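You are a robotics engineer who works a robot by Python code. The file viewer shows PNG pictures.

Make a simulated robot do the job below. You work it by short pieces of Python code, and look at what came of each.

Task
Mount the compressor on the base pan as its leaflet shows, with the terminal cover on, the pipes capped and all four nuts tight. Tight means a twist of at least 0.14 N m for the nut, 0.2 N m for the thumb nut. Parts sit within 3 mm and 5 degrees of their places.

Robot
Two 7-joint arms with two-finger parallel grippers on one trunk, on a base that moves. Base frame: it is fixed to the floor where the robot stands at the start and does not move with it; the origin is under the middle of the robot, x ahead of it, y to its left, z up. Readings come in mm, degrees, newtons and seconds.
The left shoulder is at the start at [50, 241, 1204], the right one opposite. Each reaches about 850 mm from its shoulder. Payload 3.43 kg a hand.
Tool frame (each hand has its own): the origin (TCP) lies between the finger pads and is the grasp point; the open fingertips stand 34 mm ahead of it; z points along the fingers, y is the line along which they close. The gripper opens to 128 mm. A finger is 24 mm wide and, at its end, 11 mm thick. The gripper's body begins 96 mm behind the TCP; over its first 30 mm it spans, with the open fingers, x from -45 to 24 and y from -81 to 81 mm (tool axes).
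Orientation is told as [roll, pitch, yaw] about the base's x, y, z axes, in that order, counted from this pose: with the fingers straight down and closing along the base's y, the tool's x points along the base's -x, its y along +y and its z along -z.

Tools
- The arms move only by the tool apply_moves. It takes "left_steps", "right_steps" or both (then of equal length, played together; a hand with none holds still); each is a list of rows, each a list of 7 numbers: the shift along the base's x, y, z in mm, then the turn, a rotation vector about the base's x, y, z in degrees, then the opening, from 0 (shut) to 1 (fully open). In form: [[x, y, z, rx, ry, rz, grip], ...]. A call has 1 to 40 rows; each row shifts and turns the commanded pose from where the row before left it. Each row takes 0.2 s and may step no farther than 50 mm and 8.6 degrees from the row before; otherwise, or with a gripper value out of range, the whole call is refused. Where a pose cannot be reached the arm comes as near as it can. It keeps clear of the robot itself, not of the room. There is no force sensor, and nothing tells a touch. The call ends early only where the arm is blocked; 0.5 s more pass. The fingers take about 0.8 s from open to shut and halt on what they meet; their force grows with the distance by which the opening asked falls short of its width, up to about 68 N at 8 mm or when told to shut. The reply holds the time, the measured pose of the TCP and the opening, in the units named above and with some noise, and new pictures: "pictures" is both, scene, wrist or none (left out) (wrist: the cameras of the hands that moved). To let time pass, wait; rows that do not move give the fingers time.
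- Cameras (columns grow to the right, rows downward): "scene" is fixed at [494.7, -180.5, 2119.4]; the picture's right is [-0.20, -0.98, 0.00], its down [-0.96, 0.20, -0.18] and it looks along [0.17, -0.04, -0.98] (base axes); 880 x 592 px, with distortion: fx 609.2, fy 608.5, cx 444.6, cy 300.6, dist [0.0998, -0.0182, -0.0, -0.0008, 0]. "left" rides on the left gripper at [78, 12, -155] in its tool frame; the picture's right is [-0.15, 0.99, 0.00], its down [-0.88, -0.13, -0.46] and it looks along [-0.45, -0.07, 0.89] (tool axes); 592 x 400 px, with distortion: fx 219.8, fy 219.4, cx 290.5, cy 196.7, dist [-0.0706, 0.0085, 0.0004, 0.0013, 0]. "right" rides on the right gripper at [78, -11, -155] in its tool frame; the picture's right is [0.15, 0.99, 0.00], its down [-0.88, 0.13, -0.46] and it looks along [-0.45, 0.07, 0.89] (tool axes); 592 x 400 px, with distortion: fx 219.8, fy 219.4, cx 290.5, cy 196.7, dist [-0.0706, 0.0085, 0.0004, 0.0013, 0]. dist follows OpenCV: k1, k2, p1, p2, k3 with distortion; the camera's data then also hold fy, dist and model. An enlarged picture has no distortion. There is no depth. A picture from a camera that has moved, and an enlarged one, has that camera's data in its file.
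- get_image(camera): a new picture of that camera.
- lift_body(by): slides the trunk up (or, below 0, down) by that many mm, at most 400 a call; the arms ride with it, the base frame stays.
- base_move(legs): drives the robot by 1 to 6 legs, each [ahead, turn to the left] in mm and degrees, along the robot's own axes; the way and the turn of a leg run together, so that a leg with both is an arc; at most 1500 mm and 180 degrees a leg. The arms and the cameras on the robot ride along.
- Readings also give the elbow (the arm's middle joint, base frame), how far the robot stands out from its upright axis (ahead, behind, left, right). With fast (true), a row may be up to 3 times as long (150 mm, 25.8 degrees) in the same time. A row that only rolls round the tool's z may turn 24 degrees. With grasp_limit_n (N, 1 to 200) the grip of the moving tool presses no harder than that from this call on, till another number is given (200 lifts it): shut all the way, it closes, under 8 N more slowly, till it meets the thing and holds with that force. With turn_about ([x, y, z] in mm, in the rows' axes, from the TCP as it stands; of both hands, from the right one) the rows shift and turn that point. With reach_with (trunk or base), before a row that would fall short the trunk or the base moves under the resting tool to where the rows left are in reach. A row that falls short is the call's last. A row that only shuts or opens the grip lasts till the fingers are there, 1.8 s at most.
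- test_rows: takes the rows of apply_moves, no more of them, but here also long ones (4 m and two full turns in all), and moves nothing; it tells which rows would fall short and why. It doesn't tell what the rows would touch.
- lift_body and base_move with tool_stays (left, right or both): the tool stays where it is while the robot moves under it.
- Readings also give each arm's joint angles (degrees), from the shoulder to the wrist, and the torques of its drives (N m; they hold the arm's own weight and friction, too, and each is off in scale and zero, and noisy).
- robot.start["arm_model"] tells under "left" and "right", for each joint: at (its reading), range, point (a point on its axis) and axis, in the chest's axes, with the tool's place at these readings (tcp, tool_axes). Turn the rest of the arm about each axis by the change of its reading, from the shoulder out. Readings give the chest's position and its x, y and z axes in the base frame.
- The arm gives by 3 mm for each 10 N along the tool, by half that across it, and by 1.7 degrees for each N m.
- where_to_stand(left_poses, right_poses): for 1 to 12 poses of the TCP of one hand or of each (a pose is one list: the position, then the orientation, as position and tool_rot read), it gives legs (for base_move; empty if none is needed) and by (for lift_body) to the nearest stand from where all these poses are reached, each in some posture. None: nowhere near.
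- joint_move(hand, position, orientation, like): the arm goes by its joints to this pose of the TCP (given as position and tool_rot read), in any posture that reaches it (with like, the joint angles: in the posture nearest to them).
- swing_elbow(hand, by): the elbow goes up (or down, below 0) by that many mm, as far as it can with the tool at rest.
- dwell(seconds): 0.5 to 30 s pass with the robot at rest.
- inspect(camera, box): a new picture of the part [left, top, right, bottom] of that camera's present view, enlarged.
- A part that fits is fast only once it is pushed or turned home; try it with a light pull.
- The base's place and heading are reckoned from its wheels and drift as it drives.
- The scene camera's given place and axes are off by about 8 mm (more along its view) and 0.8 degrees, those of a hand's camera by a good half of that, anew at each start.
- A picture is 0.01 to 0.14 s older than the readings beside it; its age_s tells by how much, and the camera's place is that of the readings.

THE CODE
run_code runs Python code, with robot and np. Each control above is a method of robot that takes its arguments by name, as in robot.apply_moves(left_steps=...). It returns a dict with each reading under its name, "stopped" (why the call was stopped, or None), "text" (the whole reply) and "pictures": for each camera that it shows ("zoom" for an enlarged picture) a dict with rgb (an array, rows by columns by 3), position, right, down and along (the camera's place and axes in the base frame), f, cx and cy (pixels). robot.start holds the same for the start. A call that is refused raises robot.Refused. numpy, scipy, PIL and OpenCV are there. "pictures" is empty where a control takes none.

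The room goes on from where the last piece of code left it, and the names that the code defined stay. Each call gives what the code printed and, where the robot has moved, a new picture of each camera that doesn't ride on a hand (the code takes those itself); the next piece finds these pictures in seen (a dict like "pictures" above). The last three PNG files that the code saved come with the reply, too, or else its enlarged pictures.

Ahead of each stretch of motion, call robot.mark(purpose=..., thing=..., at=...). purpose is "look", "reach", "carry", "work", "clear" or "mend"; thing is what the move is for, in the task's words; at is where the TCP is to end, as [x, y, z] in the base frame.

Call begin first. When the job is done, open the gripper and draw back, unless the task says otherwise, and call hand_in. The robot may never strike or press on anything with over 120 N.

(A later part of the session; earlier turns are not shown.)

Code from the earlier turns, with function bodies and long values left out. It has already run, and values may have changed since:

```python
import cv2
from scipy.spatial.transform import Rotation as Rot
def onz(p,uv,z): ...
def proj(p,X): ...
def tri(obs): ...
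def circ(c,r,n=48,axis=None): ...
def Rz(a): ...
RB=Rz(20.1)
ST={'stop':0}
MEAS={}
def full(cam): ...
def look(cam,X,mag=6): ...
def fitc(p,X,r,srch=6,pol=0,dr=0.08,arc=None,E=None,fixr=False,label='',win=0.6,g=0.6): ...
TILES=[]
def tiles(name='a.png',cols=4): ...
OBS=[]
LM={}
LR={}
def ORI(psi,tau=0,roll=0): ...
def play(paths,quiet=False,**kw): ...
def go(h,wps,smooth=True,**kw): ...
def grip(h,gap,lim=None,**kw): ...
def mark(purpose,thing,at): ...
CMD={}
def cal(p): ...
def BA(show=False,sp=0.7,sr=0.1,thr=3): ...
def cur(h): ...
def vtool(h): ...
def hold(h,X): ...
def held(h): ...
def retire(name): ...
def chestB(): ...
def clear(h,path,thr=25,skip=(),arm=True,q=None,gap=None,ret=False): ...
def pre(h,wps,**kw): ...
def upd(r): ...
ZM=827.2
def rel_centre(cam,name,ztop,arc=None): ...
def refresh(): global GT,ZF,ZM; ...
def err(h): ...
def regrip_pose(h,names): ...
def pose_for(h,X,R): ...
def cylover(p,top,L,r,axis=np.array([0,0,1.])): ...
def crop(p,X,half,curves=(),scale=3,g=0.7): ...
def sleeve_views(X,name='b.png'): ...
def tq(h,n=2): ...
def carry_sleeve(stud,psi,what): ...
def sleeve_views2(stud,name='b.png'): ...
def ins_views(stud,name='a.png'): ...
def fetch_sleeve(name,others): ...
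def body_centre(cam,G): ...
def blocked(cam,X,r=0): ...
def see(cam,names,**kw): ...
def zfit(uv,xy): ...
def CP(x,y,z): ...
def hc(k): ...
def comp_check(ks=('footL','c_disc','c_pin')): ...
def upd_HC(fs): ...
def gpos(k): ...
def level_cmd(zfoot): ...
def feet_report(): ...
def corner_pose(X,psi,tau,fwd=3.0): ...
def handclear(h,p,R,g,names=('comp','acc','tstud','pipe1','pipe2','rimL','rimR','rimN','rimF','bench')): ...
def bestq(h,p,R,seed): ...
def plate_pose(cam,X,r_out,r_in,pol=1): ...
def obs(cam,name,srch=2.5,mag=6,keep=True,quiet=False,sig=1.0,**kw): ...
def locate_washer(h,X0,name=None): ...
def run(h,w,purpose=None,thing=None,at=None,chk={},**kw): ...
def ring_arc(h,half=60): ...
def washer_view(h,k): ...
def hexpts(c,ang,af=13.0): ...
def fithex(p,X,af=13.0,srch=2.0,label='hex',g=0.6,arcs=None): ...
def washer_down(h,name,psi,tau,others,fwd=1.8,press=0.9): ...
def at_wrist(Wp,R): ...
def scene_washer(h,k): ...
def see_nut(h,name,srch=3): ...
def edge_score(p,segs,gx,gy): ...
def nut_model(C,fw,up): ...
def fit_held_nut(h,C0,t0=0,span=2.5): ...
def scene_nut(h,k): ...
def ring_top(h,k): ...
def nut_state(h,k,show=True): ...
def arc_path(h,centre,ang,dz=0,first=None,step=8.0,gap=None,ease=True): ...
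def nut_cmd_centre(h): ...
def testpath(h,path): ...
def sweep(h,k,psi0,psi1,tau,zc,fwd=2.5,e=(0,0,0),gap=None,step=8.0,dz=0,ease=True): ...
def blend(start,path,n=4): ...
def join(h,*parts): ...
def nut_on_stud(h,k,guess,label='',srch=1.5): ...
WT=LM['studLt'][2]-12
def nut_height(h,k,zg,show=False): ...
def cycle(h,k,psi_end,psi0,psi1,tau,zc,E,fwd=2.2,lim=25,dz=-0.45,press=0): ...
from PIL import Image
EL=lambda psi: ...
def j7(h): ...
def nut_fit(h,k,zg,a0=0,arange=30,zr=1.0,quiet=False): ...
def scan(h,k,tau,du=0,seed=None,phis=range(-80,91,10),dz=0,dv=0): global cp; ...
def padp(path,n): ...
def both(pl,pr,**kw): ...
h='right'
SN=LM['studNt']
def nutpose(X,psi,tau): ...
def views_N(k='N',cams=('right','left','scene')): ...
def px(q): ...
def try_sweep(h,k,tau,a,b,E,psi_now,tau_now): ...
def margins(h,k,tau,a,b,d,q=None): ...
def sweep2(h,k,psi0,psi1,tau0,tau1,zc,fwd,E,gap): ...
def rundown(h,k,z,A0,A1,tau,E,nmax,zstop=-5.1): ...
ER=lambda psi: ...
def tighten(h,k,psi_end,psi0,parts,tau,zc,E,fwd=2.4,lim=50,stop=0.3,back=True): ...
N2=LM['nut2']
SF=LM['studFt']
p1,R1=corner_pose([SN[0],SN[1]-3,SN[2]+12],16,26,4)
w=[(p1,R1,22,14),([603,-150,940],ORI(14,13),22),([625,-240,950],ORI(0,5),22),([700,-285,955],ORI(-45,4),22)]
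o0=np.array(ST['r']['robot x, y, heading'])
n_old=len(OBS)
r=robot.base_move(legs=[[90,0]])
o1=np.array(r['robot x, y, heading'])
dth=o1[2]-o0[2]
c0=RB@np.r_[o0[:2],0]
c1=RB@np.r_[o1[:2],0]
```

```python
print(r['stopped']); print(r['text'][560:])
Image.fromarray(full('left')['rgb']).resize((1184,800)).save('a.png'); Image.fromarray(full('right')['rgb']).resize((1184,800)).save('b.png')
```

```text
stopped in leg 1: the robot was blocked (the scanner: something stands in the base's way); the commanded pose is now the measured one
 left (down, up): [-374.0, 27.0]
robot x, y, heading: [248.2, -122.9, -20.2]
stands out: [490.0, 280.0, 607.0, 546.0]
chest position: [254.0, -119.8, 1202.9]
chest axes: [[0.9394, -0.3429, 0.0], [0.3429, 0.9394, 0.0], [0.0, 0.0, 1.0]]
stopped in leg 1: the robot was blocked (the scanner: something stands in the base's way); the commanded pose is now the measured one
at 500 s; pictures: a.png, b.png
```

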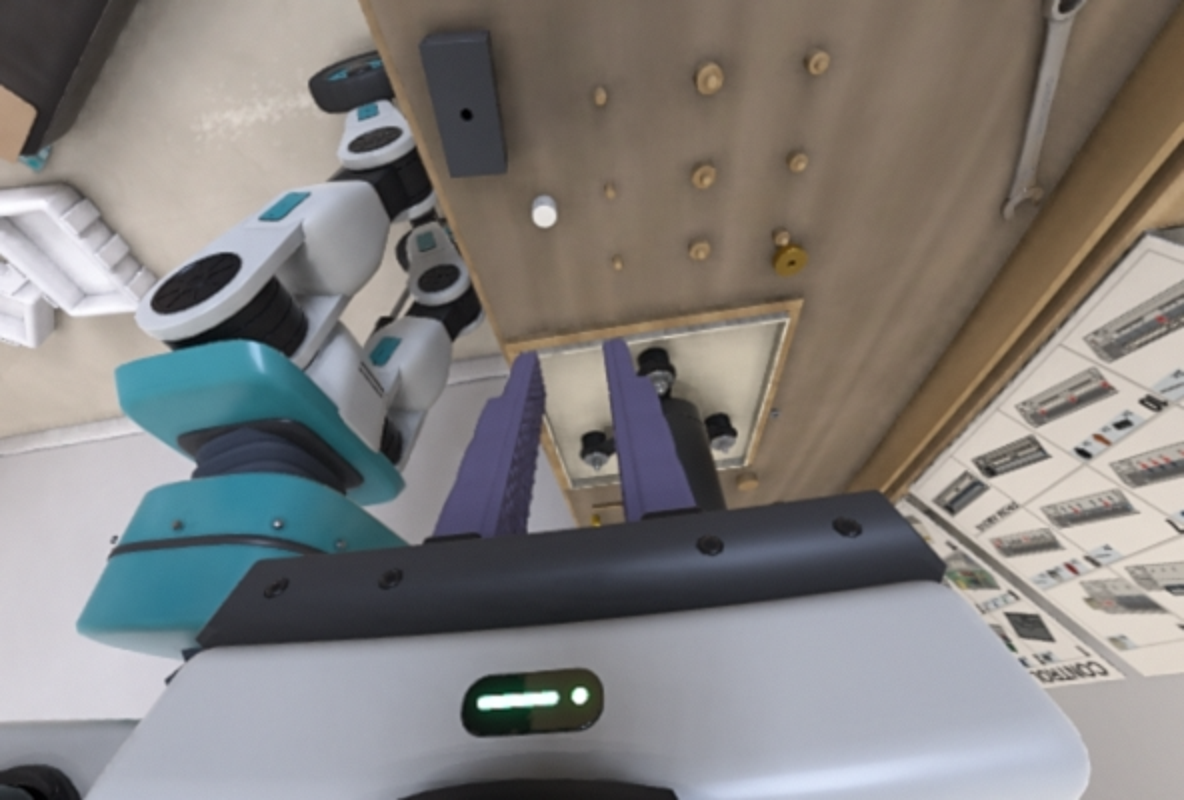

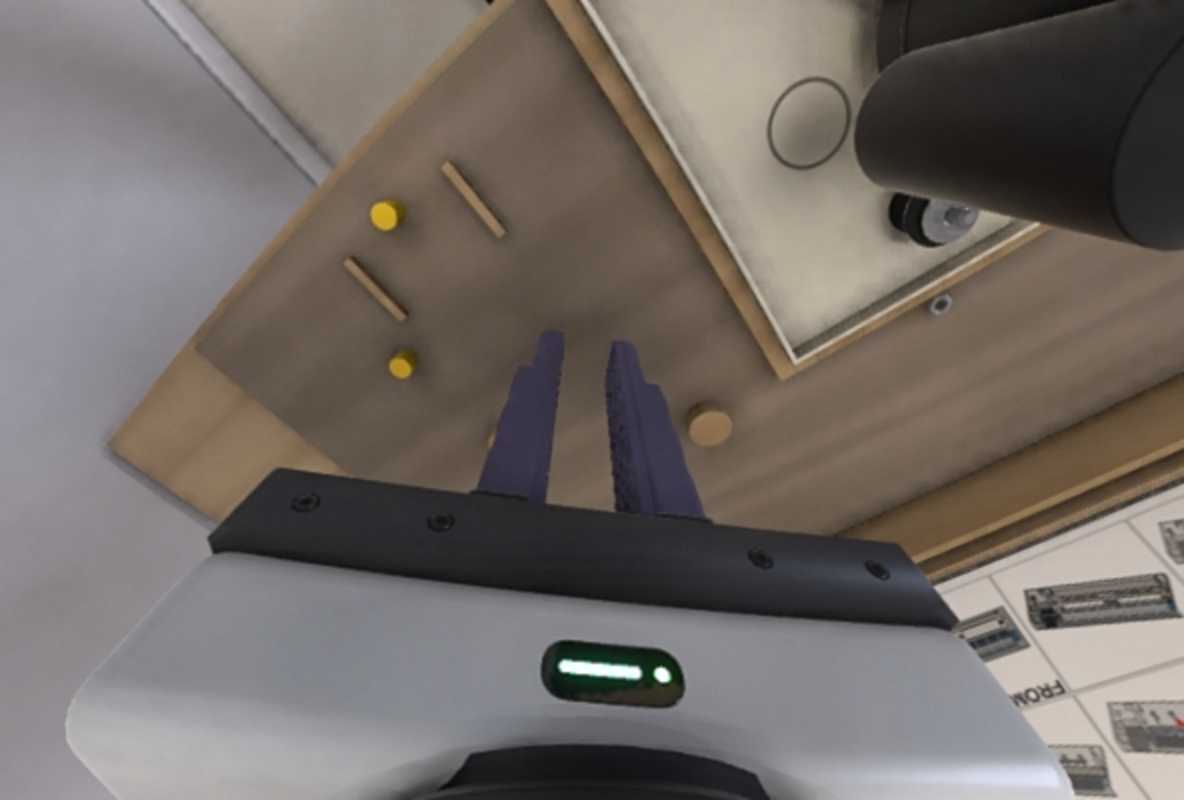

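```python
BA()
for hh in ('left','right'): CMD[hh]=(vtool(hh)[0].copy(),MEAS[hh][1].copy(),CMD[hh][2]); print(hh,MEAS[hh][0]-CMD[hh][0])
cp0,cR0=chestB(); print(cp0)
def basepose(p,R):
    Rb=RB.T@R; base=np.diag([-1,1,-1.]); e=Rot.from_matrix(Rb@base.T).as_euler('xyz',degrees=True); return list(np.round(RB.T@p,1))+list(np.round(e,1))
print(basepose(*MEAS['right'][:2]),ST['r']['right_position'],ST['r']['right_tool_rot'])
poses=[basepose(*corner_pose([SF[0],SF[1],WT+2],psi,40,2.2)) for psi in (111,150,190,231)]+[basepose(*corner_pose([N2[0],N2[1],ZM+1],183,11,14))]
print(robot.where_to_stand(right_poses=poses)['text'])
for th in (12,16,20,24):
    cR=Rz(th)@cR0; print(th,end=' '); margins(h,'F',40,231,111,np.zeros(3),q=[86.8,6.0,-93.5,46.5,-83.7,90.3,50.4])
cR=cR0; tiles('a.png')
```

```text
BA rms 0.24 n 306 
left [-0.33 -0.08 -0.53]
right [-0.39  0.28  0.29]
[ 279.7   -25.21 1202.9 ]
[np.float64(570.1), np.float64(-511.8), np.float64(955.9), np.float64(0.0), np.float64(-3.7), np.float64(-64.9)] [570.1, -511.8, 955.9] [0.0, -3.7, -64.9]
legs: [[-75.0, 0.0], [0.0, 60.0]]
by: -100.0
12 tau 40 (231, 111) [0. 0. 0.] err 0.0 min [  70.   -2. -119.   21.  -70.   66.   -4.] max [ 87.  53. -82.  86. -50. 115. 103.]
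16 tau 40 (231, 111) [0. 0. 0.] err 0.0 min [  68.    6. -120.   37.  -67.   65.    2.] max [ 90.  60. -81.  91. -51. 110. 104.]
20 tau 40 (231, 111) [0. 0. 0.] err 0.0 min [  67.   14. -121.   48.  -66.   63.    6.] max [ 91.  67. -81.  95. -52. 107. 104.]
24 tau 40 (231, 111) [0. 0. 0.] err 0.0 min [  65.   21. -120.   56.  -66.   61.   10.] max [ 93.  74. -79.  98. -53. 105. 103.]
at 500 s; pictures: scene
```

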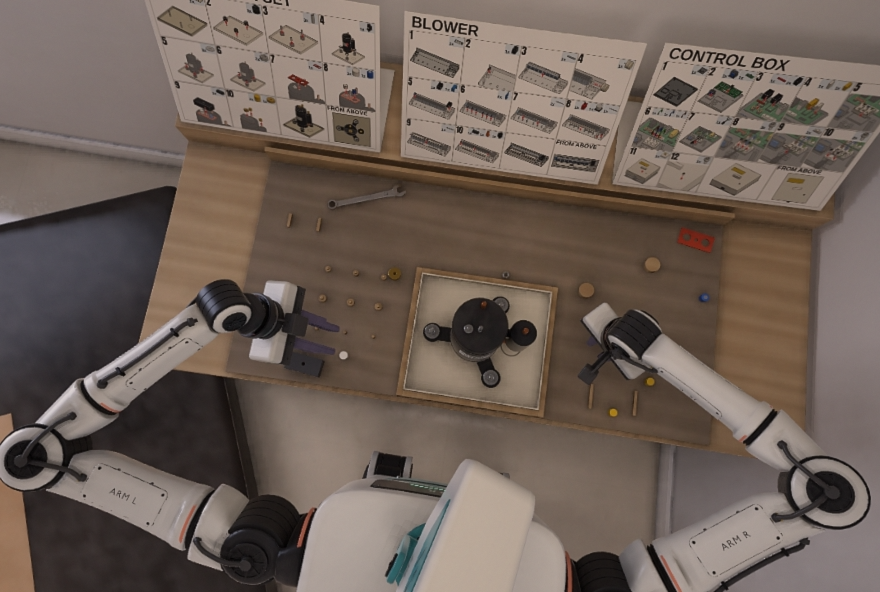

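```python
cp=cp0.copy(); T2=8.5; PS2=183
ph,Rh=corner_pose([N2[0],N2[1],ZM+24],PS2,T2,14.5)
w=[([795,-275,945],ORI(-85,2),21),([845,-185,925],ORI(-135,3),21),(ph+[0,-12,14],ORI(-170,7),21,20),(ph,Rh,21,10)]
run(h,w,'reach','nut',corner_pose([N2[0],N2[1],ZM+1],PS2,T2,14)[0],grasp_limit_n=200)
TILES.clear(); C,ang=see_nut(h,'nut2'); print(C-N2,ang); see(h,['thumb']); obs(h,'studFt',quiet=True) if not blocked(h,SF,3) else None
BA(); N2=LM['nut2']; print(N2,err(h)); tp,tR=vtool(h); print('corner',Rz(-PS2)@(tp+tR@[11.5,0,34]-N2))
tiles('a.png'); Image.fromarray(full(h)['rgb']).save('b.png')
```

```text
near: fing-frameF 14.6@20, fing-rimF 15.3@20, fing-bench 24.0@20 of 20
  ik err 0.0 margin 20 end q [  91   -3 -121   34  -59   82   29]
20 rows: every row is in reach
right tcp [859.95 -91.87 891.8 ] tip [854.92 -92.06 858.17] rpy [  -0.1   -8.5 -177.1] gap 21.6 | meas-cmd [1.04 1.77 1.17] [ 0.1   0.01 -0.11] q [  90   -3 -118   33  -62   82   29] chest z 1204.9
[ 1.17 -1.51  0.1 ] -11.0
BA rms 0.24 n 308 
[850.81 -94.12 837.77] [ 0.52 -0.09  0.06]
corner [-14.92   0.04  17.57]
at 505 s; pictures: scene, a.png, b.png
```

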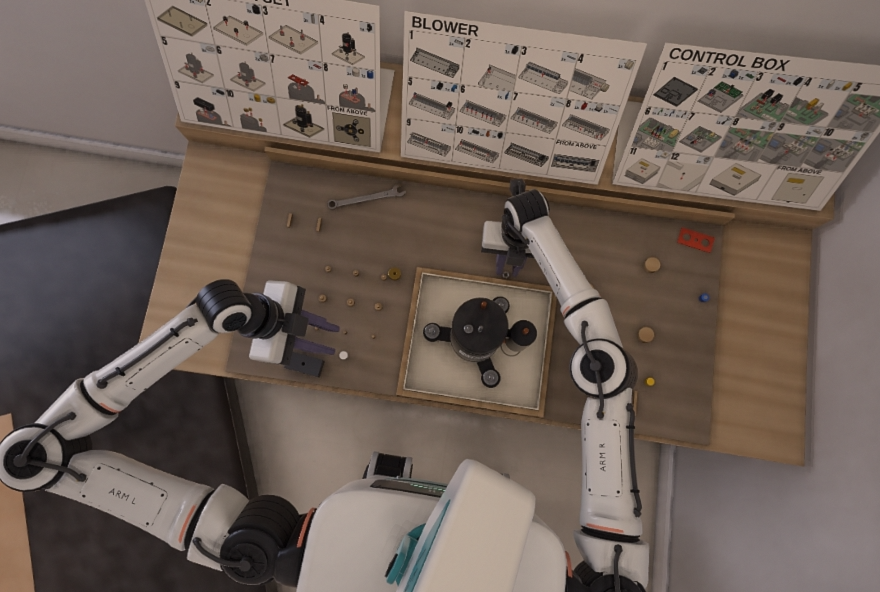

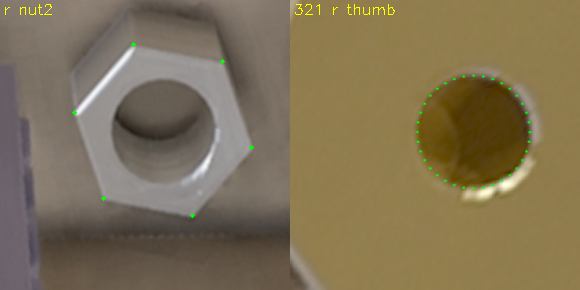

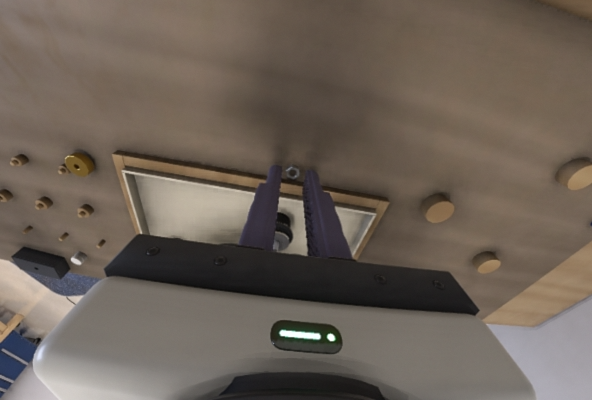

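```python
pw,Rw=corner_pose([N2[0],N2[1],ZM+0.5],PS2,T2,14.4); e=err(h)
w=[(pw-e+[0.5,0,5],Rw,20,10),(pw-e,None,None,3)]; run(h,w,'reach','nut',pw)
TILES.clear(); C,ang=see_nut(h,'nut2'); see(h,['thumb']); BA(); tp,tR=vtool(h); print('corner',Rz(-PS2)@(tp+tR@[11.5,0,34]-LM['nut2']),err(h),tq(h))
TILES.clear(); ps=look('scene',N2,8); TILES.append(cv2.resize(crop(ps,N2,110,[],4,0.6),(440,440),interpolation=cv2.INTER_AREA))
p=look(h,N2,6); TILES.append(cv2.resize(crop(p,N2,120,[],4,0.6),(440,440),interpolation=cv2.INTER_AREA)); Image.fromarray(np.hstack(TILES)).save('a.png')
```

```text
near: fing-bench 0.4@6, fing-frameF 1.9@6, fing-rimF 11.9@6 of 6
  ik err 0.0 margin 19 end q [  87   -4 -119   30  -62   81   27]
6 rows: every row is in reach
right tcp [859.28 -94.13 867.  ] tip [854.2  -94.33 833.38] rpy [  -0.1   -8.6 -177.1] gap 19.8 | meas-cmd [ 0.95 -0.52 -0.07] [ 0.09  0.1  -0.11] q [  87   -4 -118   30  -62   81   28] chest z 1204.9
BA rms 0.24 n 310 
corner [-14.49   1.11  -5.17] [ 0.72 -1.2   0.92] [array([17.01, -0.38,  3.94, -3.38,  0.08,  0.09, -0.05]), array([17.2 , -0.53,  3.37, -2.99,  0.04,  0.02, -0.02])]
at 506 s; pictures: scene, a.png
```

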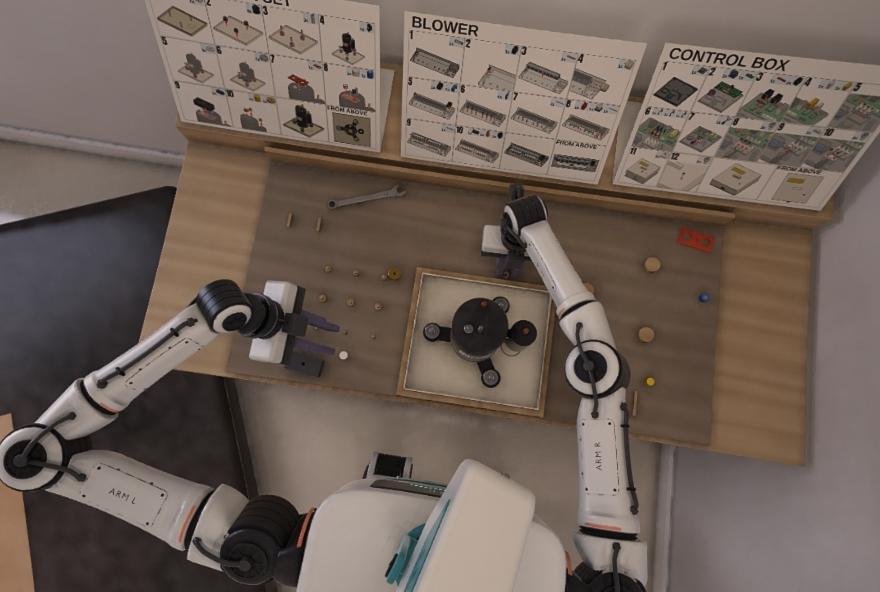

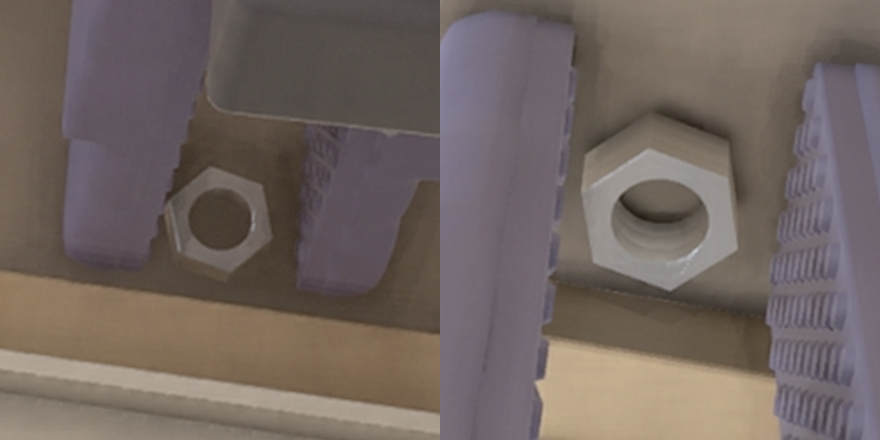

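```python
go(h,[(CMD[h][0]+[0,0.6,-1.3],None,None,2)]); print(tq(h,1)); grip(h,0,lim=20); TILES.clear(); see(h,['thumb']); BA(); TILES.clear()
tp,tR=vtool(h); C0=LM['nut2'].copy(); C0=C0-tR[:,1]*((C0-tp)@tR[:,1]+0.2); retire('nut2')
p=look(h,C0,6); C,ang=fithex(p,C0,srch=1.5); print('hand',C-C0,ang)
ps=look('scene',C0,8); Cs,an=fithex(ps,C0,srch=2,label='scene'); print('scene',Cs-C0,an)
T,e_=tri([(p,proj(p,C)),(ps,proj(ps,Cs))]); print(T-C0,e_,'in tool',(C-tp)@tR,(T-tp)@tR)
hold(h,C); print(MEAS[h][2],err(h),tq(h,1)); tiles('a.png',3)
```

```text
right tcp [857.98 -92.9  868.3 ] tip [853.02 -93.16 834.66] rpy [   0.    -8.4 -177.1] gap 19.8 | meas-cmd [-0.35  0.1   2.53] [ 0.01 -0.1  -0.1 ] q [  87   -4 -118   30  -63   81   28] chest z 1205.0
[array([14.78, -0.95,  3.03, -1.52,  0.33,  0.  , -0.02])]
right tcp [858.62 -92.03 867.9 ] tip [853.66 -92.22 834.26] rpy [  -0.1   -8.4 -177.1] gap 12.1 | meas-cmd [0.29 0.98 2.13] [ 0.1  -0.09 -0.11] q [  87   -4 -118   30  -63   81   28] chest z 1204.9
BA rms 0.24 n 311 
hand [1.28 0.64 0.  ] -29.0
scene [-1.92  0.48  0.  ] -28.0
[-0.99  0.25 -3.69] [0.03, 0.03] in tool [-2.16 -0.78 30.37] [-3.88 -0.49 34.36]
12.1 [0.33 0.01 1.78] [array([15.09,  1.15,  2.36, -2.  , -0.06,  0.16,  0.02])]
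at 508 s; pictures: scene, a.png
```

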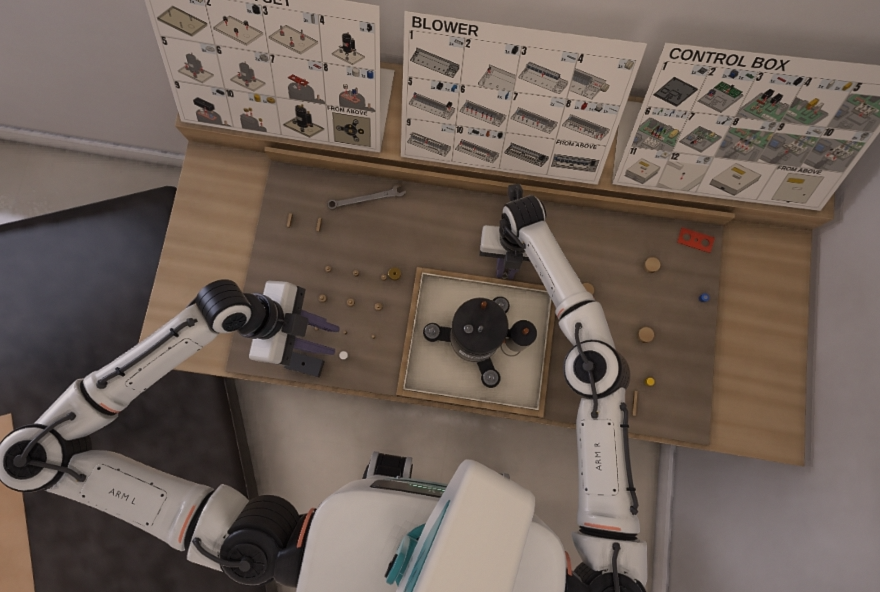

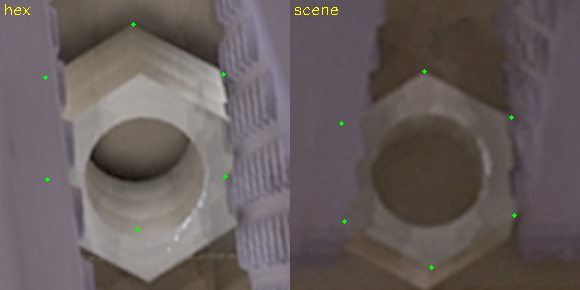

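```python
TILES.clear(); G0=C0+[-2.4,0,0]
g1=fitc(look(h,G0,6),G0,4.25,srch=1.0,dr=0.03,win=0.3,label='bore'); g2=fitc(look('scene',G0,8),G0,4.25,srch=1.0,dr=0.03,win=0.3,label='bore scene')
print(g1['C']-C0,g1['r'],g2['C']-C0,g2['r']); 
C,t_,up=fit_held_nut(h,g1['C'],0,0.5); hold(h,C); tiles('a.png',3)
PSF=163
w=[(CMD[h][0]+[1.5,0,22],None,None,14),(*nutpose([835,-92,900],175,T2),None,25),(*nutpose([SF[0]+12,SF[1]-3,902],PSF,T2),None,18),(*nutpose(SF+[0,0,6.5+6],PSF,T2),None,8)]
w[-1]=(w[-1][0]+[0,0,1.3],)+w[-1][1:]
t=pre(h,w)
```

```text
[-2.34  0.04  0.  ] 4.339320531612784 [-2.04  0.54  0.  ] 4.300278609941732
held nut: shift [ 0.01 -0.02] pitch -2.0 in tool [-5.74 -0.33 30.91]
near: fing-bench -0.9@0, fing-frameF 2.1@0, fing-studF 8.8@10, fing-rimF 12.1@0, body-comp 14.1@10, body-acc 17.2@10, fing-wF 18.6@10 of 10
  ik err 0.0 margin 19 end q [ 102   12 -119   71  -61   72   66]
10 rows: every row is in reach
at 508 s; pictures: scene, a.png
```

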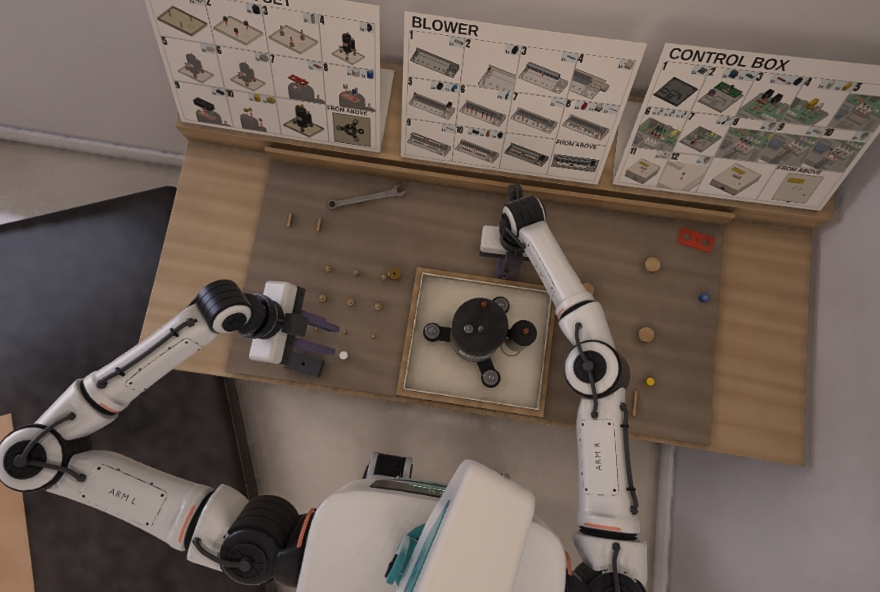

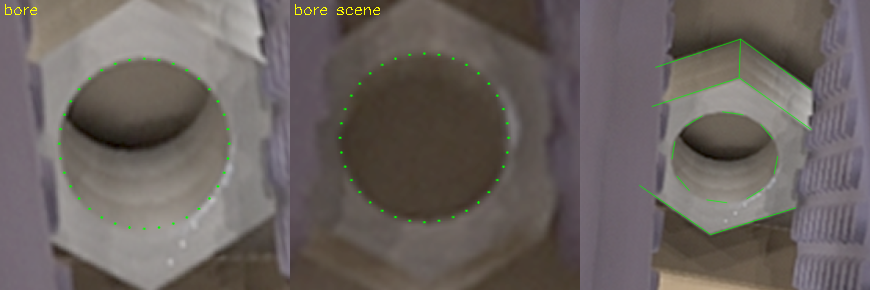

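```python
run(h,w,'carry','nut onto the far stud',nutpose(SF+[0,0,1],PSF,T2)[0]+err(h))
def views_F(cams=('right','left','scene'),fit=True):
    S=SF; TILES.clear(); ring_top(h,'F'); see(h,['thumb']); BA(); TILES.clear()
    if fit: C,t_,up=fit_held_nut(h,held(h),0,1.0); hold(h,C); TILES.clear()
    C=held(h); print('nut-stud',C-S,err(h),tq(h,1))
    for cam in cams:
        hx=np.array(hexpts(C,PSF+30,13))
        p=look(cam,S+[0,0,1],6 if cam!='scene' else 8); TILES.append(cv2.resize(crop(p,S+[0,0,1],100 if cam=='right' else 75,[circ(S,2.95),circ(C,4.25),circ(S-[0,0,12],15)]+([np.vstack([hx,hx[:1]])] if cam=='scene' else []),4,0.55),(400,400),interpolation=cv2.INTER_AREA))
    Image.fromarray(np.hstack(TILES)).save('a.png'); TILES.clear()
views_F()
```

```text
near: fing-bench -0.9@0, fing-frameF 2.1@0, fing-studF 8.8@10, fing-rimF 12.1@0, body-comp 14.1@10, body-acc 17.2@10, fing-wF 18.6@10 of 10
  ik err 0.0 margin 19 end q [ 102   12 -119   71  -61   72   66]
10 rows: every row is in reach
right tcp [786.74 -92.89 923.9 ] tip [781.86 -91.45 890.28] rpy [  0.1  -8.6 162.9] gap 12.1 | meas-cmd [0.32 0.48 0.86] [-0.07  0.12 -0.09] q [ 103   12 -122   71  -58   71   66] chest z 1203.2
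BA rms 0.24 n 313 
held nut: shift [-0.04  0.06] pitch -1.9 in tool [-5.82 -0.38 30.9 ]
nut-stud [-0.99 -0.11 12.02] [-0.48 -0.15 -0.08] [array([15.35,  0.23,  6.46, -2.96,  0.13,  0.  , -0.02])]
at 511 s; pictures: scene, a.png
```

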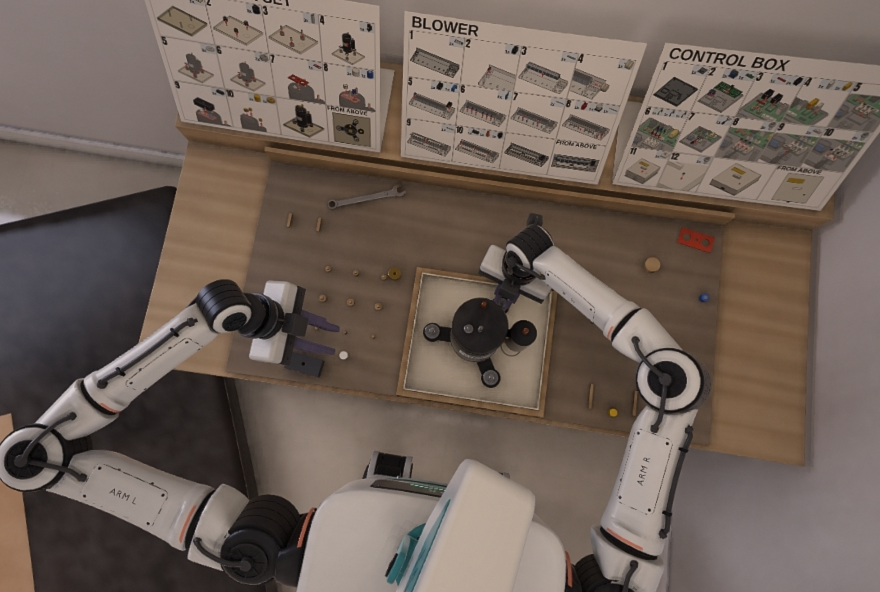

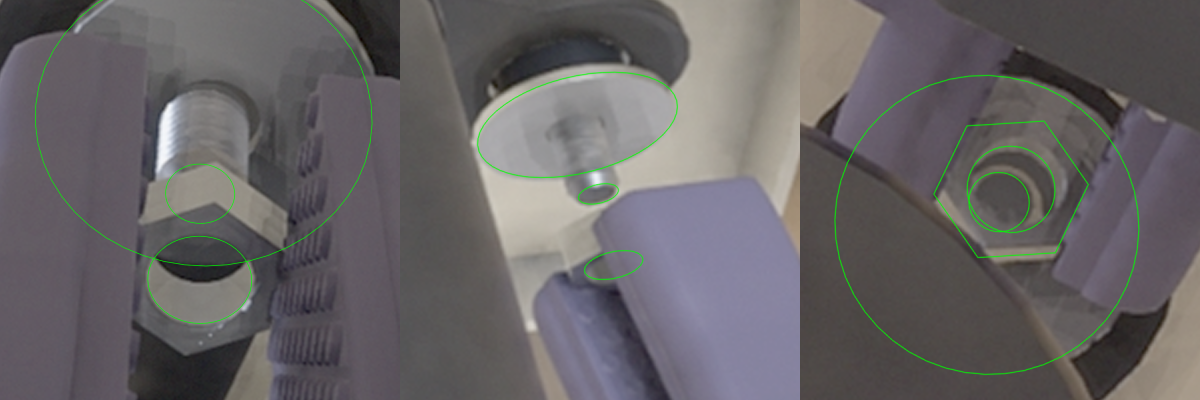

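```python
def scene_rel():
    TILES.clear(); C=held(h); ps=look('scene',SF,8)
    a=fitc(ps,C,4.3,srch=1.0,dr=0.02,win=0.25,label='bore'); b=fitc(ps,SF,2.95,srch=0.8,dr=0.02,win=0.22,label='tip')
    print('scene: bore-pred',a['C']-C,'r %.2f sd %.2f'%(a['r'],a['sd']),'tip-pred',b['C']-SF,'r %.2f sd %.2f'%(b['r'],b['sd']),'nut-stud',a['C']-b['C']); return a['C']-b['C']
d0=scene_rel(); tiles('b.png')
d_=0.5*(d0+held(h)-SF); print(d_)
go(h,[(CMD[h][0]+[-d_[0],-d_[1],7.8-d_[2]],None,None,3)])
views_F(fit=False); d1=scene_rel(); tiles('b.png')
```

```text
scene: bore-pred [ 0.96 -0.87  0.  ] r 4.42 sd 0.05 tip-pred [ 0.83 -0.67  0.  ] r 2.85 sd 0.06 nut-stud [-0.87 -0.31 12.02]
[-0.93 -0.21 12.02]
right tcp [787.29 -92.36 918.4 ] tip [782.36 -90.91 884.79] rpy [  0.1  -8.7 162.9] gap 12.1 | meas-cmd [-0.06  0.79 -0.42] [-0.04  0.22 -0.09] q [ 102   11 -122   71  -59   71   65] chest z 1203.2
BA rms 0.24 n 315 
nut-stud [-0.45  0.13  7.18] [-0.81 -0.15 -0.7 ] [array([15.63,  1.25,  6.1 , -2.58,  0.07, -0.04,  0.  ])]
scene: bore-pred [ 0.75 -0.95  0.  ] r 4.39 sd 0.07 tip-pred [ 0.1  -0.42  0.  ] r 2.92 sd 0.03 nut-stud [ 0.2  -0.4   7.18]
at 512 s; pictures: scene, a.png, b.png
```

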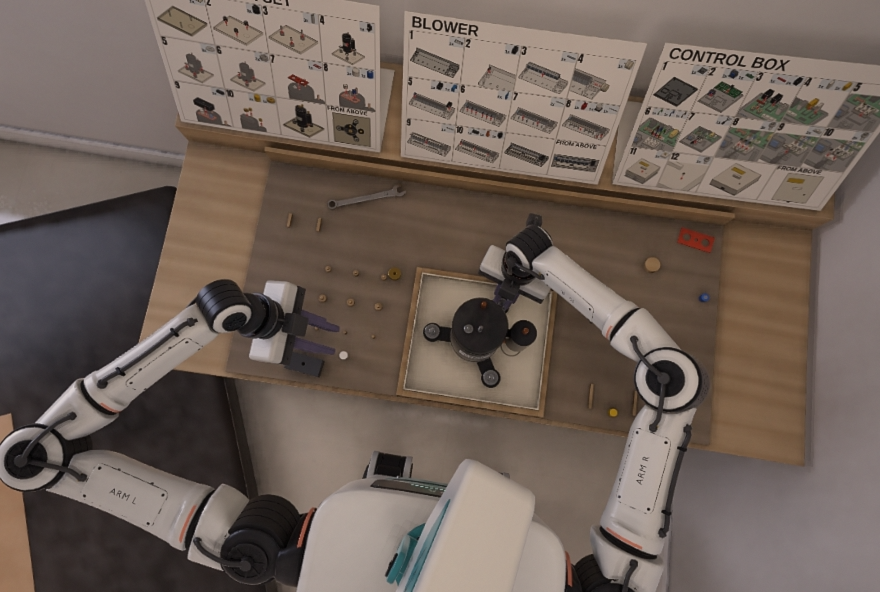

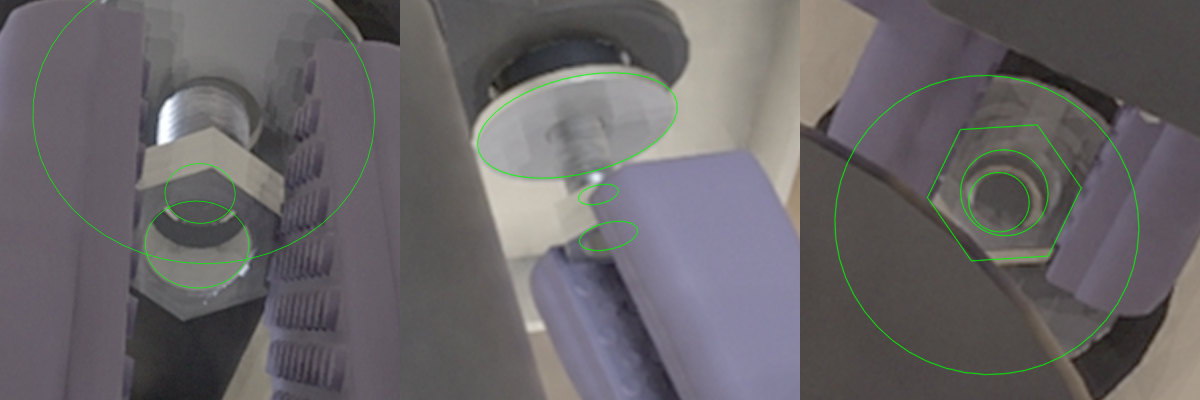

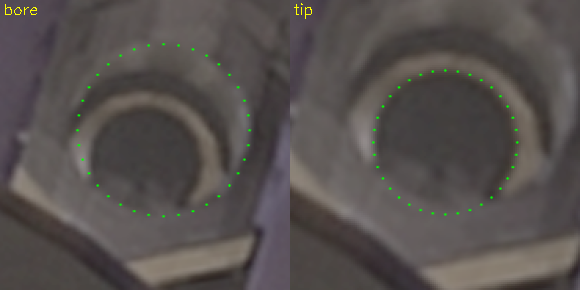

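```python
p0=CMD[h][0]; go(h,[(p0+[0,0.2,-8.6],None,None,2)])
views_F(fit=False)
TILES.clear(); zF,sl,aF=nut_fit(h,'F',-0.5,0,4,1.0); tiles('b.png',3)
```

```text
right tcp [785.74 -92.19 910.7 ] tip [780.84 -90.81 877.08] rpy [  0.2  -8.6 162.9] gap 12.1 | meas-cmd [-1.61  0.76  0.48] [-0.16  0.15 -0.07] q [ 102   11 -122   70  -59   70   65] chest z 1203.2
BA rms 0.24 n 317 
nut-stud [-0.56 -0.06 -0.99] [-0.95 -0.51 -0.28] [array([16.15,  0.98,  6.89, -2.56,  0.17, -0.19,  0.  ])]
F nut top -0.70 slip -0.4 (flats at psi 162.5) | off [-0.22 -0.05] | corner [-16.32   0.46  -6.79] gap 12.1 | tq [16.15, 0.98, 6.89, -2.56, 0.17, -0.19, 0.0]
at 513 s; pictures: scene, a.png, b.png
```

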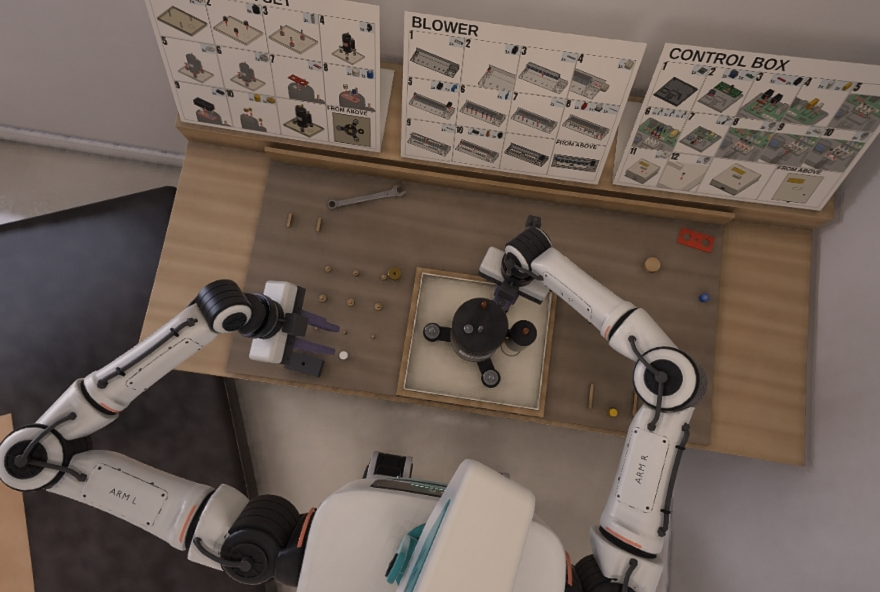

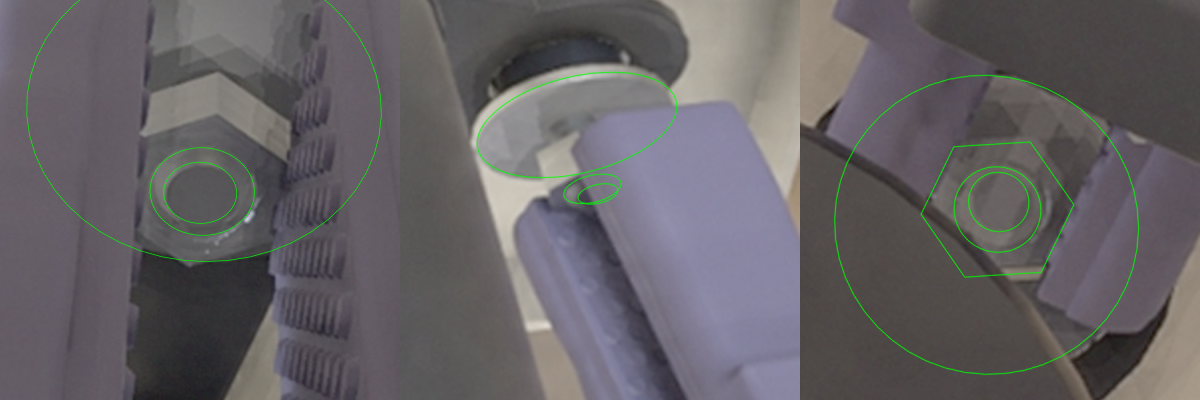

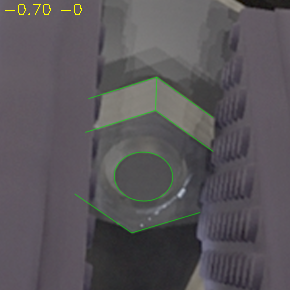

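```python
EF=lambda psi: np.array([-0.4,-0.2,0.0])
def tauF(psi): return 25+14.5*(max(0,161-psi)/50)**1.3
def sweepv(h,k,psi0,psi1,tauf,zc,fwd,E,gap,step=8.2,dz=0,ease=True):
    S=LM['stud%st'%k]; ps=np.linspace(psi0,psi1,200); ts=np.array([tauf(x) for x in ps]); L=np.r_[0,np.cumsum(np.hypot(np.diff(ps),np.diff(ts)))]
    n=int(np.ceil(L[-1]/step)); s=np.linspace(0,1,n+1)
    if ease: s=np.r_[0,0,s,1,1]; s=.25*s[:-2]+.5*s[1:-1]+.25*s[2:]
    P=[];Rs=[]
    for t in s:
        psi=np.interp(t*L[-1],L,ps); p,R=corner_pose([S[0],S[1],zc+dz*t],psi,tauf(psi),fwd); P.append(p-E(psi)); Rs.append(R)
    return np.array(P),np.array(Rs),[gap]*(len(s)-1)
cp,cR=chestB(); q=ST['r']['right_joint angles']
for psi in range(203,106,-8):
    p,R=corner_pose([SF[0],SF[1],WT+2],psi,tauF(psi),2.4); q,e_,mg,ac,pts=bestq(h,p,R,q)
    print(psi,'tau %.1f'%tauF(psi),'clear %.1f'%handclear(h,p,R,21),'err %.1f'%e_,q.round(),'arm %.0f'%ac)
# regrip path
P=[];Rs=[]
for t in np.linspace(0,1,9):
    s=3*t*t-2*t**3; s2=min(1,1.4*s); p,R=corner_pose([SF[0],SF[1],SF[2]-6.8+1.0*s],163+38*s,T2+(25-T2)*s2,16.3+(2.4-16.3)*s); P.append(p-EF(0)); Rs.append(R)
rg=join(h,21,(np.array(P),np.array(Rs),[21]*8)); clear(h,rg,skip=('studF','wF')); print(testpath(h,rg)); tiles('a.png')
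```

```text
203 tau 25.0 clear 6.8 err 0.0 [  87.   -5. -108.   36.  -70.  101.   17.] arm 55
195 tau 25.0 clear 8.4 err 0.0 [  87.   -3. -107.   37.  -68.  101.   24.] arm 60
187 tau 25.0 clear 9.3 err 0.0 [  87.   -1. -106.   38.  -66.   99.   31.] arm 64
179 tau 25.0 clear 10.9 err 0.0 [  87.    2. -105.   41.  -65.   97.   38.] arm 71
171 tau 25.0 clear 13.2 err 0.0 [  87.    5. -104.   44.  -64.   95.   46.] arm 76
163 tau 25.0 clear 16.0 err 0.0 [  87.    8. -102.   48.  -63.   92.   55.] arm 83
155 tau 25.9 clear 18.1 err 0.0 [  86.   11. -101.   51.  -63.   90.   62.] arm 89
147 tau 27.8 clear 18.6 err 0.0 [ 85.  14. -99.  53. -61.  88.  69.] arm 95
139 tau 30.0 clear 17.2 err 0.0 [ 84.  18. -97.  55. -61.  86.  75.] arm 103
131 tau 32.5 clear 14.9 err 0.0 [ 82.  21. -94.  59. -60.  83.  82.] arm 108
123 tau 35.1 clear 13.1 err 0.0 [ 80.  26. -91.  63. -60.  79.  89.] arm 113
115 tau 38.0 clear 11.8 err 0.0 [ 77.  30. -88.  68. -60.  75.  95.] arm 116
107 tau 41.0 clear 8.5 err 0.0 [ 74.  35. -86.  74. -61.  69. 102.] arm 116
near: fing-comp 7.7@9, body-comp 11.0@9, fing-ftF 14.6@2, fing-gF 17.0@4, body-acc 17.9@0 of 9
  ik err 0.0 margin 17 end q [  91   -6 -120   36  -57   98   17]
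True
at 513 s; pictures: scene
```

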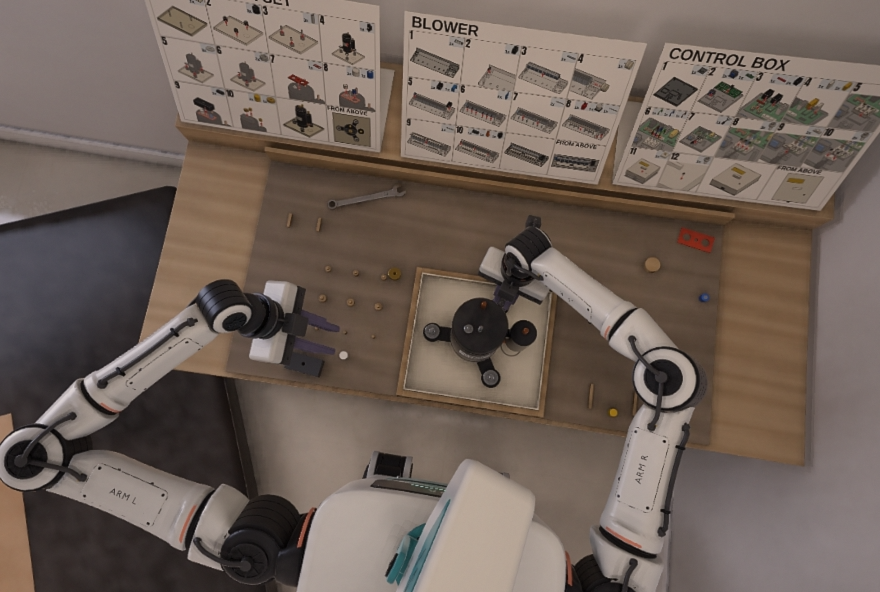

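```python
for prof in ([(96,47),(131,36),(170,30),(216,31)],[(101,44),(131,35),(170,30),(200,30),(221,34)],[(121,31),(213,31)]):
    q=ST['r']['right_joint angles']; xs,ys=zip(*prof); print(prof)
    for psi in np.linspace(xs[-1],xs[0],13):
        tau=np.interp(psi,xs,ys); p,R=corner_pose([SF[0],SF[1],WT+2],psi,tau,2.4); q,e_,mg,ac,pts=bestq(h,p,R,q)
        print('  %.0f tau %.1f'%(psi,tau),'clear %.1f'%handclear(h,p,R,21),'err %.1f'%e_,q.round(),'arm %.0f'%ac)
tiles('a.png')
```

```text
[(96, 47), (131, 36), (170, 30), (216, 31)]
  216 tau 31.0 clear 5.7 err 4.8 [  82.  -21. -105.    8.  -83.  111.   -8.] arm 12
  206 tau 30.8 clear 8.3 err 10.0 [  83.  -13. -102.   19.  -79.  110.    7.] arm 35
  196 tau 30.6 clear 9.1 err 10.4 [  83.  -10. -102.   22.  -74.  109.   16.] arm 45
  186 tau 30.3 clear 10.3 err 1.6 [  81.  -16. -101.    5.  -74.  110.   16.] arm 35
  176 tau 30.1 clear 12.6 err 116.6 [ 81. -23. -91.   2. -84. 111.  10.] arm 10
  166 tau 30.6 clear 16.0 err 168.3 [ 81. -23. -89.   2. -85. 111.  10.] arm 14
  156 tau 32.2 clear 19.1 err 215.9 [ 81. -23. -87.   2. -84. 111.  11.] arm 18
  146 tau 33.7 clear 19.6 err 270.8 [ 82. -23. -87.   2. -83. 112.  10.] arm 20
  136 tau 35.2 clear 17.3 err 329.7 [ 82. -23. -86.   2. -82. 114.   9.] arm 22
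  126 tau 37.6 clear 14.5 err 391.3 [ 82. -23. -85.   2. -80. 115.   7.] arm 23
  116 tau 40.7 clear 12.6 err 465.9 [ 82. -23. -84.   2. -77. 115.   2.] arm 25
  106 tau 43.9 clear 11.6 err 553.3 [ 82. -23. -83.   2. -73. 115.  -6.] arm 25
  96 tau 47.0 clear 6.7 err 658.6 [ 83. -23. -81.   2. -68. 115. -18.] arm 27
[(101, 44), (131, 35), (170, 30), (200, 30), (221, 34)]
  221 tau 34.0 clear 5.9 err 20.9 [  84.  -16. -108.   19.  -80.  112.   -6.] arm 21
  211 tau 32.1 clear 7.4 err 14.6 [  83.  -14. -103.   19.  -79.  111.    3.] arm 28
  201 tau 30.2 clear 8.8 err 4.5 [  82.  -17. -103.    9.  -78.  111.    5.] arm 30
  191 tau 30.0 clear 9.5 err 2.4 [  82.  -14. -100.   11.  -76.  110.   15.] arm 38
  181 tau 30.0 clear 11.3 err 0.0 [  83.   -8. -103.   18.  -68.  107.   26.] arm 46
  171 tau 30.0 clear 14.1 err 0.0 [  84.   -1. -104.   29.  -62.  102.   39.] arm 64
  161 tau 31.2 clear 17.8 err 0.0 [  84.    3. -103.   34.  -58.   99.   49.] arm 76
  151 tau 32.4 clear 20.2 err 0.0 [  84.    9. -101.   41.  -57.   94.   59.] arm 91
  141 tau 33.7 clear 18.6 err 0.0 [ 83.  15. -98.  48. -56.  89.  69.] arm 104
  131 tau 35.0 clear 15.5 err 0.0 [ 81.  21. -95.  56. -57.  84.  79.] arm 111
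  121 tau 38.0 clear 13.2 err 0.0 [ 78.  27. -91.  62. -58.  79.  88.] arm 117
  111 tau 41.0 clear 11.7 err 0.0 [ 75.  33. -87.  70. -59.  72.  97.] arm 119
  101 tau 44.0 clear 6.8 err 0.0 [ 71.  38. -84.  78. -60.  64. 105.] arm 114
[(121, 31), (213, 31)]
  213 tau 31.0 clear 6.6 err 9.5 [  83.  -14. -105.   20.  -79.  110.    1.] arm 27
  205 tau 31.0 clear 8.6 err 11.3 [  83.  -13. -103.   20.  -77.  110.    8.] arm 36
  198 tau 31.0 clear 9.0 err 11.3 [  83.  -11. -102.   20.  -75.  110.   14.] arm 42
  190 tau 31.0 clear 9.8 err 6.2 [  82.  -15. -103.    8.  -73.  111.   14.] arm 36
  182 tau 31.0 clear 11.2 err 3.0 [ 82. -11. -98.  13. -73. 109.  23.] arm 40
  175 tau 31.0 clear 13.2 err 0.0 [  83.   -7. -103.   19.  -65.  106.   32.] arm 50
  167 tau 31.0 clear 15.7 err 0.0 [  84.   -1. -104.   28.  -60.  102.   42.] arm 66
  159 tau 31.0 clear 18.2 err 0.0 [  85.    5. -103.   36.  -58.   97.   51.] arm 80
  152 tau 31.0 clear 19.7 err 0.0 [  85.   10. -101.   43.  -58.   93.   60.] arm 91
  144 tau 31.0 clear 18.7 err 0.0 [ 84.  14. -99.  50. -59.  89.  69.] arm 100
  136 tau 31.0 clear 16.5 err 0.0 [ 83.  19. -96.  56. -60.  85.  77.] arm 106
  129 tau 31.0 clear 13.9 err 0.0 [ 82.  23. -94.  62. -62.  81.  86.] arm 107
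  121 tau 31.0 clear 4.8 err 0.0 [ 80.  27. -91.  68. -65.  77.  95.] arm 106
at 513 s; pictures: none, as the robot has not moved
```

```python
mark('work','nut on the far stud',rg[0][-1]); play({h:rg},quiet=True,grasp_limit_n=25)
TILES.clear(); zF,sl,aF=nut_fit(h,'F',-0.7,21,9,0.6); print(err(h),ST['r']['right_joint angles']); tiles('a.png',3)
```

```text
F nut top -0.69 slip 22.4 (flats at psi -136.8) | off [-2.38  0.1 ] | corner [-3.27  0.01 -4.45] gap 21.3 | tq [17.03, 0.75, 4.2, -2.58, 0.17, 0.2, 0.01]
[-1.81  0.15  1.42] [91.0, -5.7, -118.8, 36.3, -58.1, 98.2, 17.0]
at 516 s; pictures: scene, a.png
```

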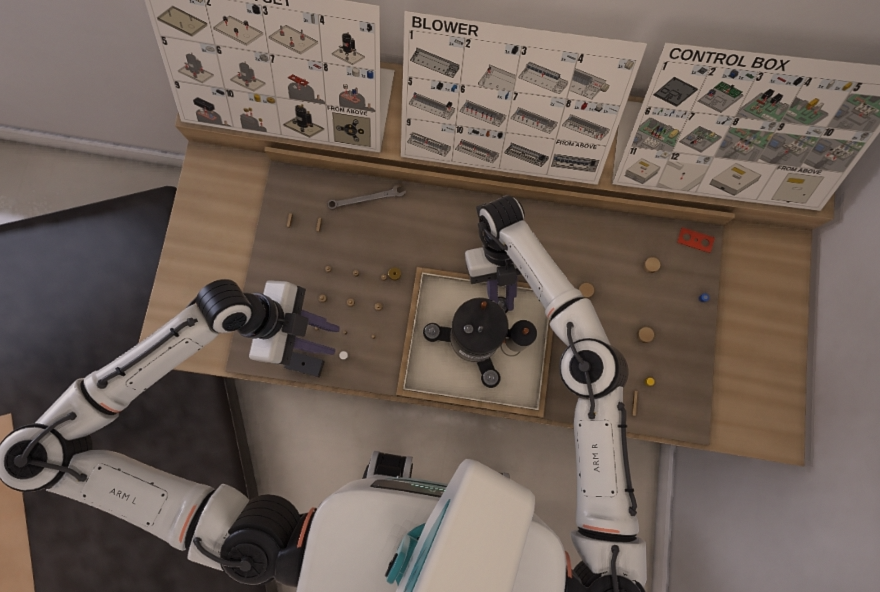

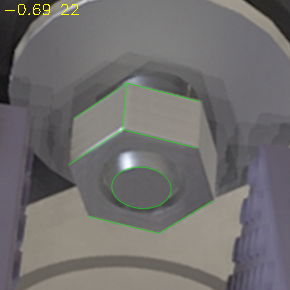

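```python
TILES.clear(); zc=SF[2]-5.9
P,Rs,G=sweep(h,'F',201,135,25,zc,2.4,EF,0,step=8.2); P[:,2]-=2.0*np.minimum(1,np.arange(len(P))/3)
path=join(h,0,(P,Rs,G)); clear(h,path,skip=('studF','wF')); assert testpath(h,path)
mark('work','nut on the far stud',path[0][-1]); play({h:path},quiet=True,grasp_limit_n=25)
zF,sl,aF=nut_fit(h,'F',-0.95,22,30,0.5); print(err(h))
def cyclev(psi_end,psi0,psi1,zc,lim=25,press=0,dz=-0.3):
    back=sweepv(h,'F',psi_end,psi0,tauF,zc,2.4,EF,21); P,Rs,G=sweepv(h,'F',psi0,psi1,tauF,zc,2.4,EF,0,dz=dz)
    P[:,2]-=press*np.minimum(1,np.arange(len(P))/3)
    path=join(h,21,back,0,(P,Rs,G)); assert len(path[2])<=40 and testpath(h,path)
    mark('work','nut on the far stud',path[0][-1]); play({h:path},quiet=True,grasp_limit_n=lim)
cyclev(135,202,110,SF[2]+zF-5.2,press=0.6)
zF,sl,aF=nut_fit(h,'F',zF-0.32,0,30,0.5); print(err(h),ST['r']['right_joint angles']); tiles('a.png',3)
```

```text
near: fing-comp 7.6@0, body-acc 10.1@12, body-comp 11.0@0, fing-ftF 13.1@9, fing-gF 15.3@9 of 12
  ik err 0.0 margin 17 end q [  96   17 -118   64  -47   72   79]
F nut top -0.97 slip 21.6 (flats at psi 156.5) | off [-0.14 -0.54] | corner [-1.87  0.41 -6.12] gap 13.7 | tq [14.43, -1.0, 5.51, -1.76, 0.25, -0.75, 0.01]
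[-0.97 -0.77  1.84]
F nut top -1.31 slip 0.5 (flats at psi 110.5) | off [ 0.11 -0.5 ] | corner [-0.52  0.48 -8.04] gap 12.0 | tq [17.26, 2.18, 7.73, -1.57, 0.39, 0.0, -0.07]
[-1.35  0.74 -0.94] [90.5, 30.6, -113.9, 71.8, -37.8, 60.7, 89.5]
at 527 s; pictures: scene, a.png
```

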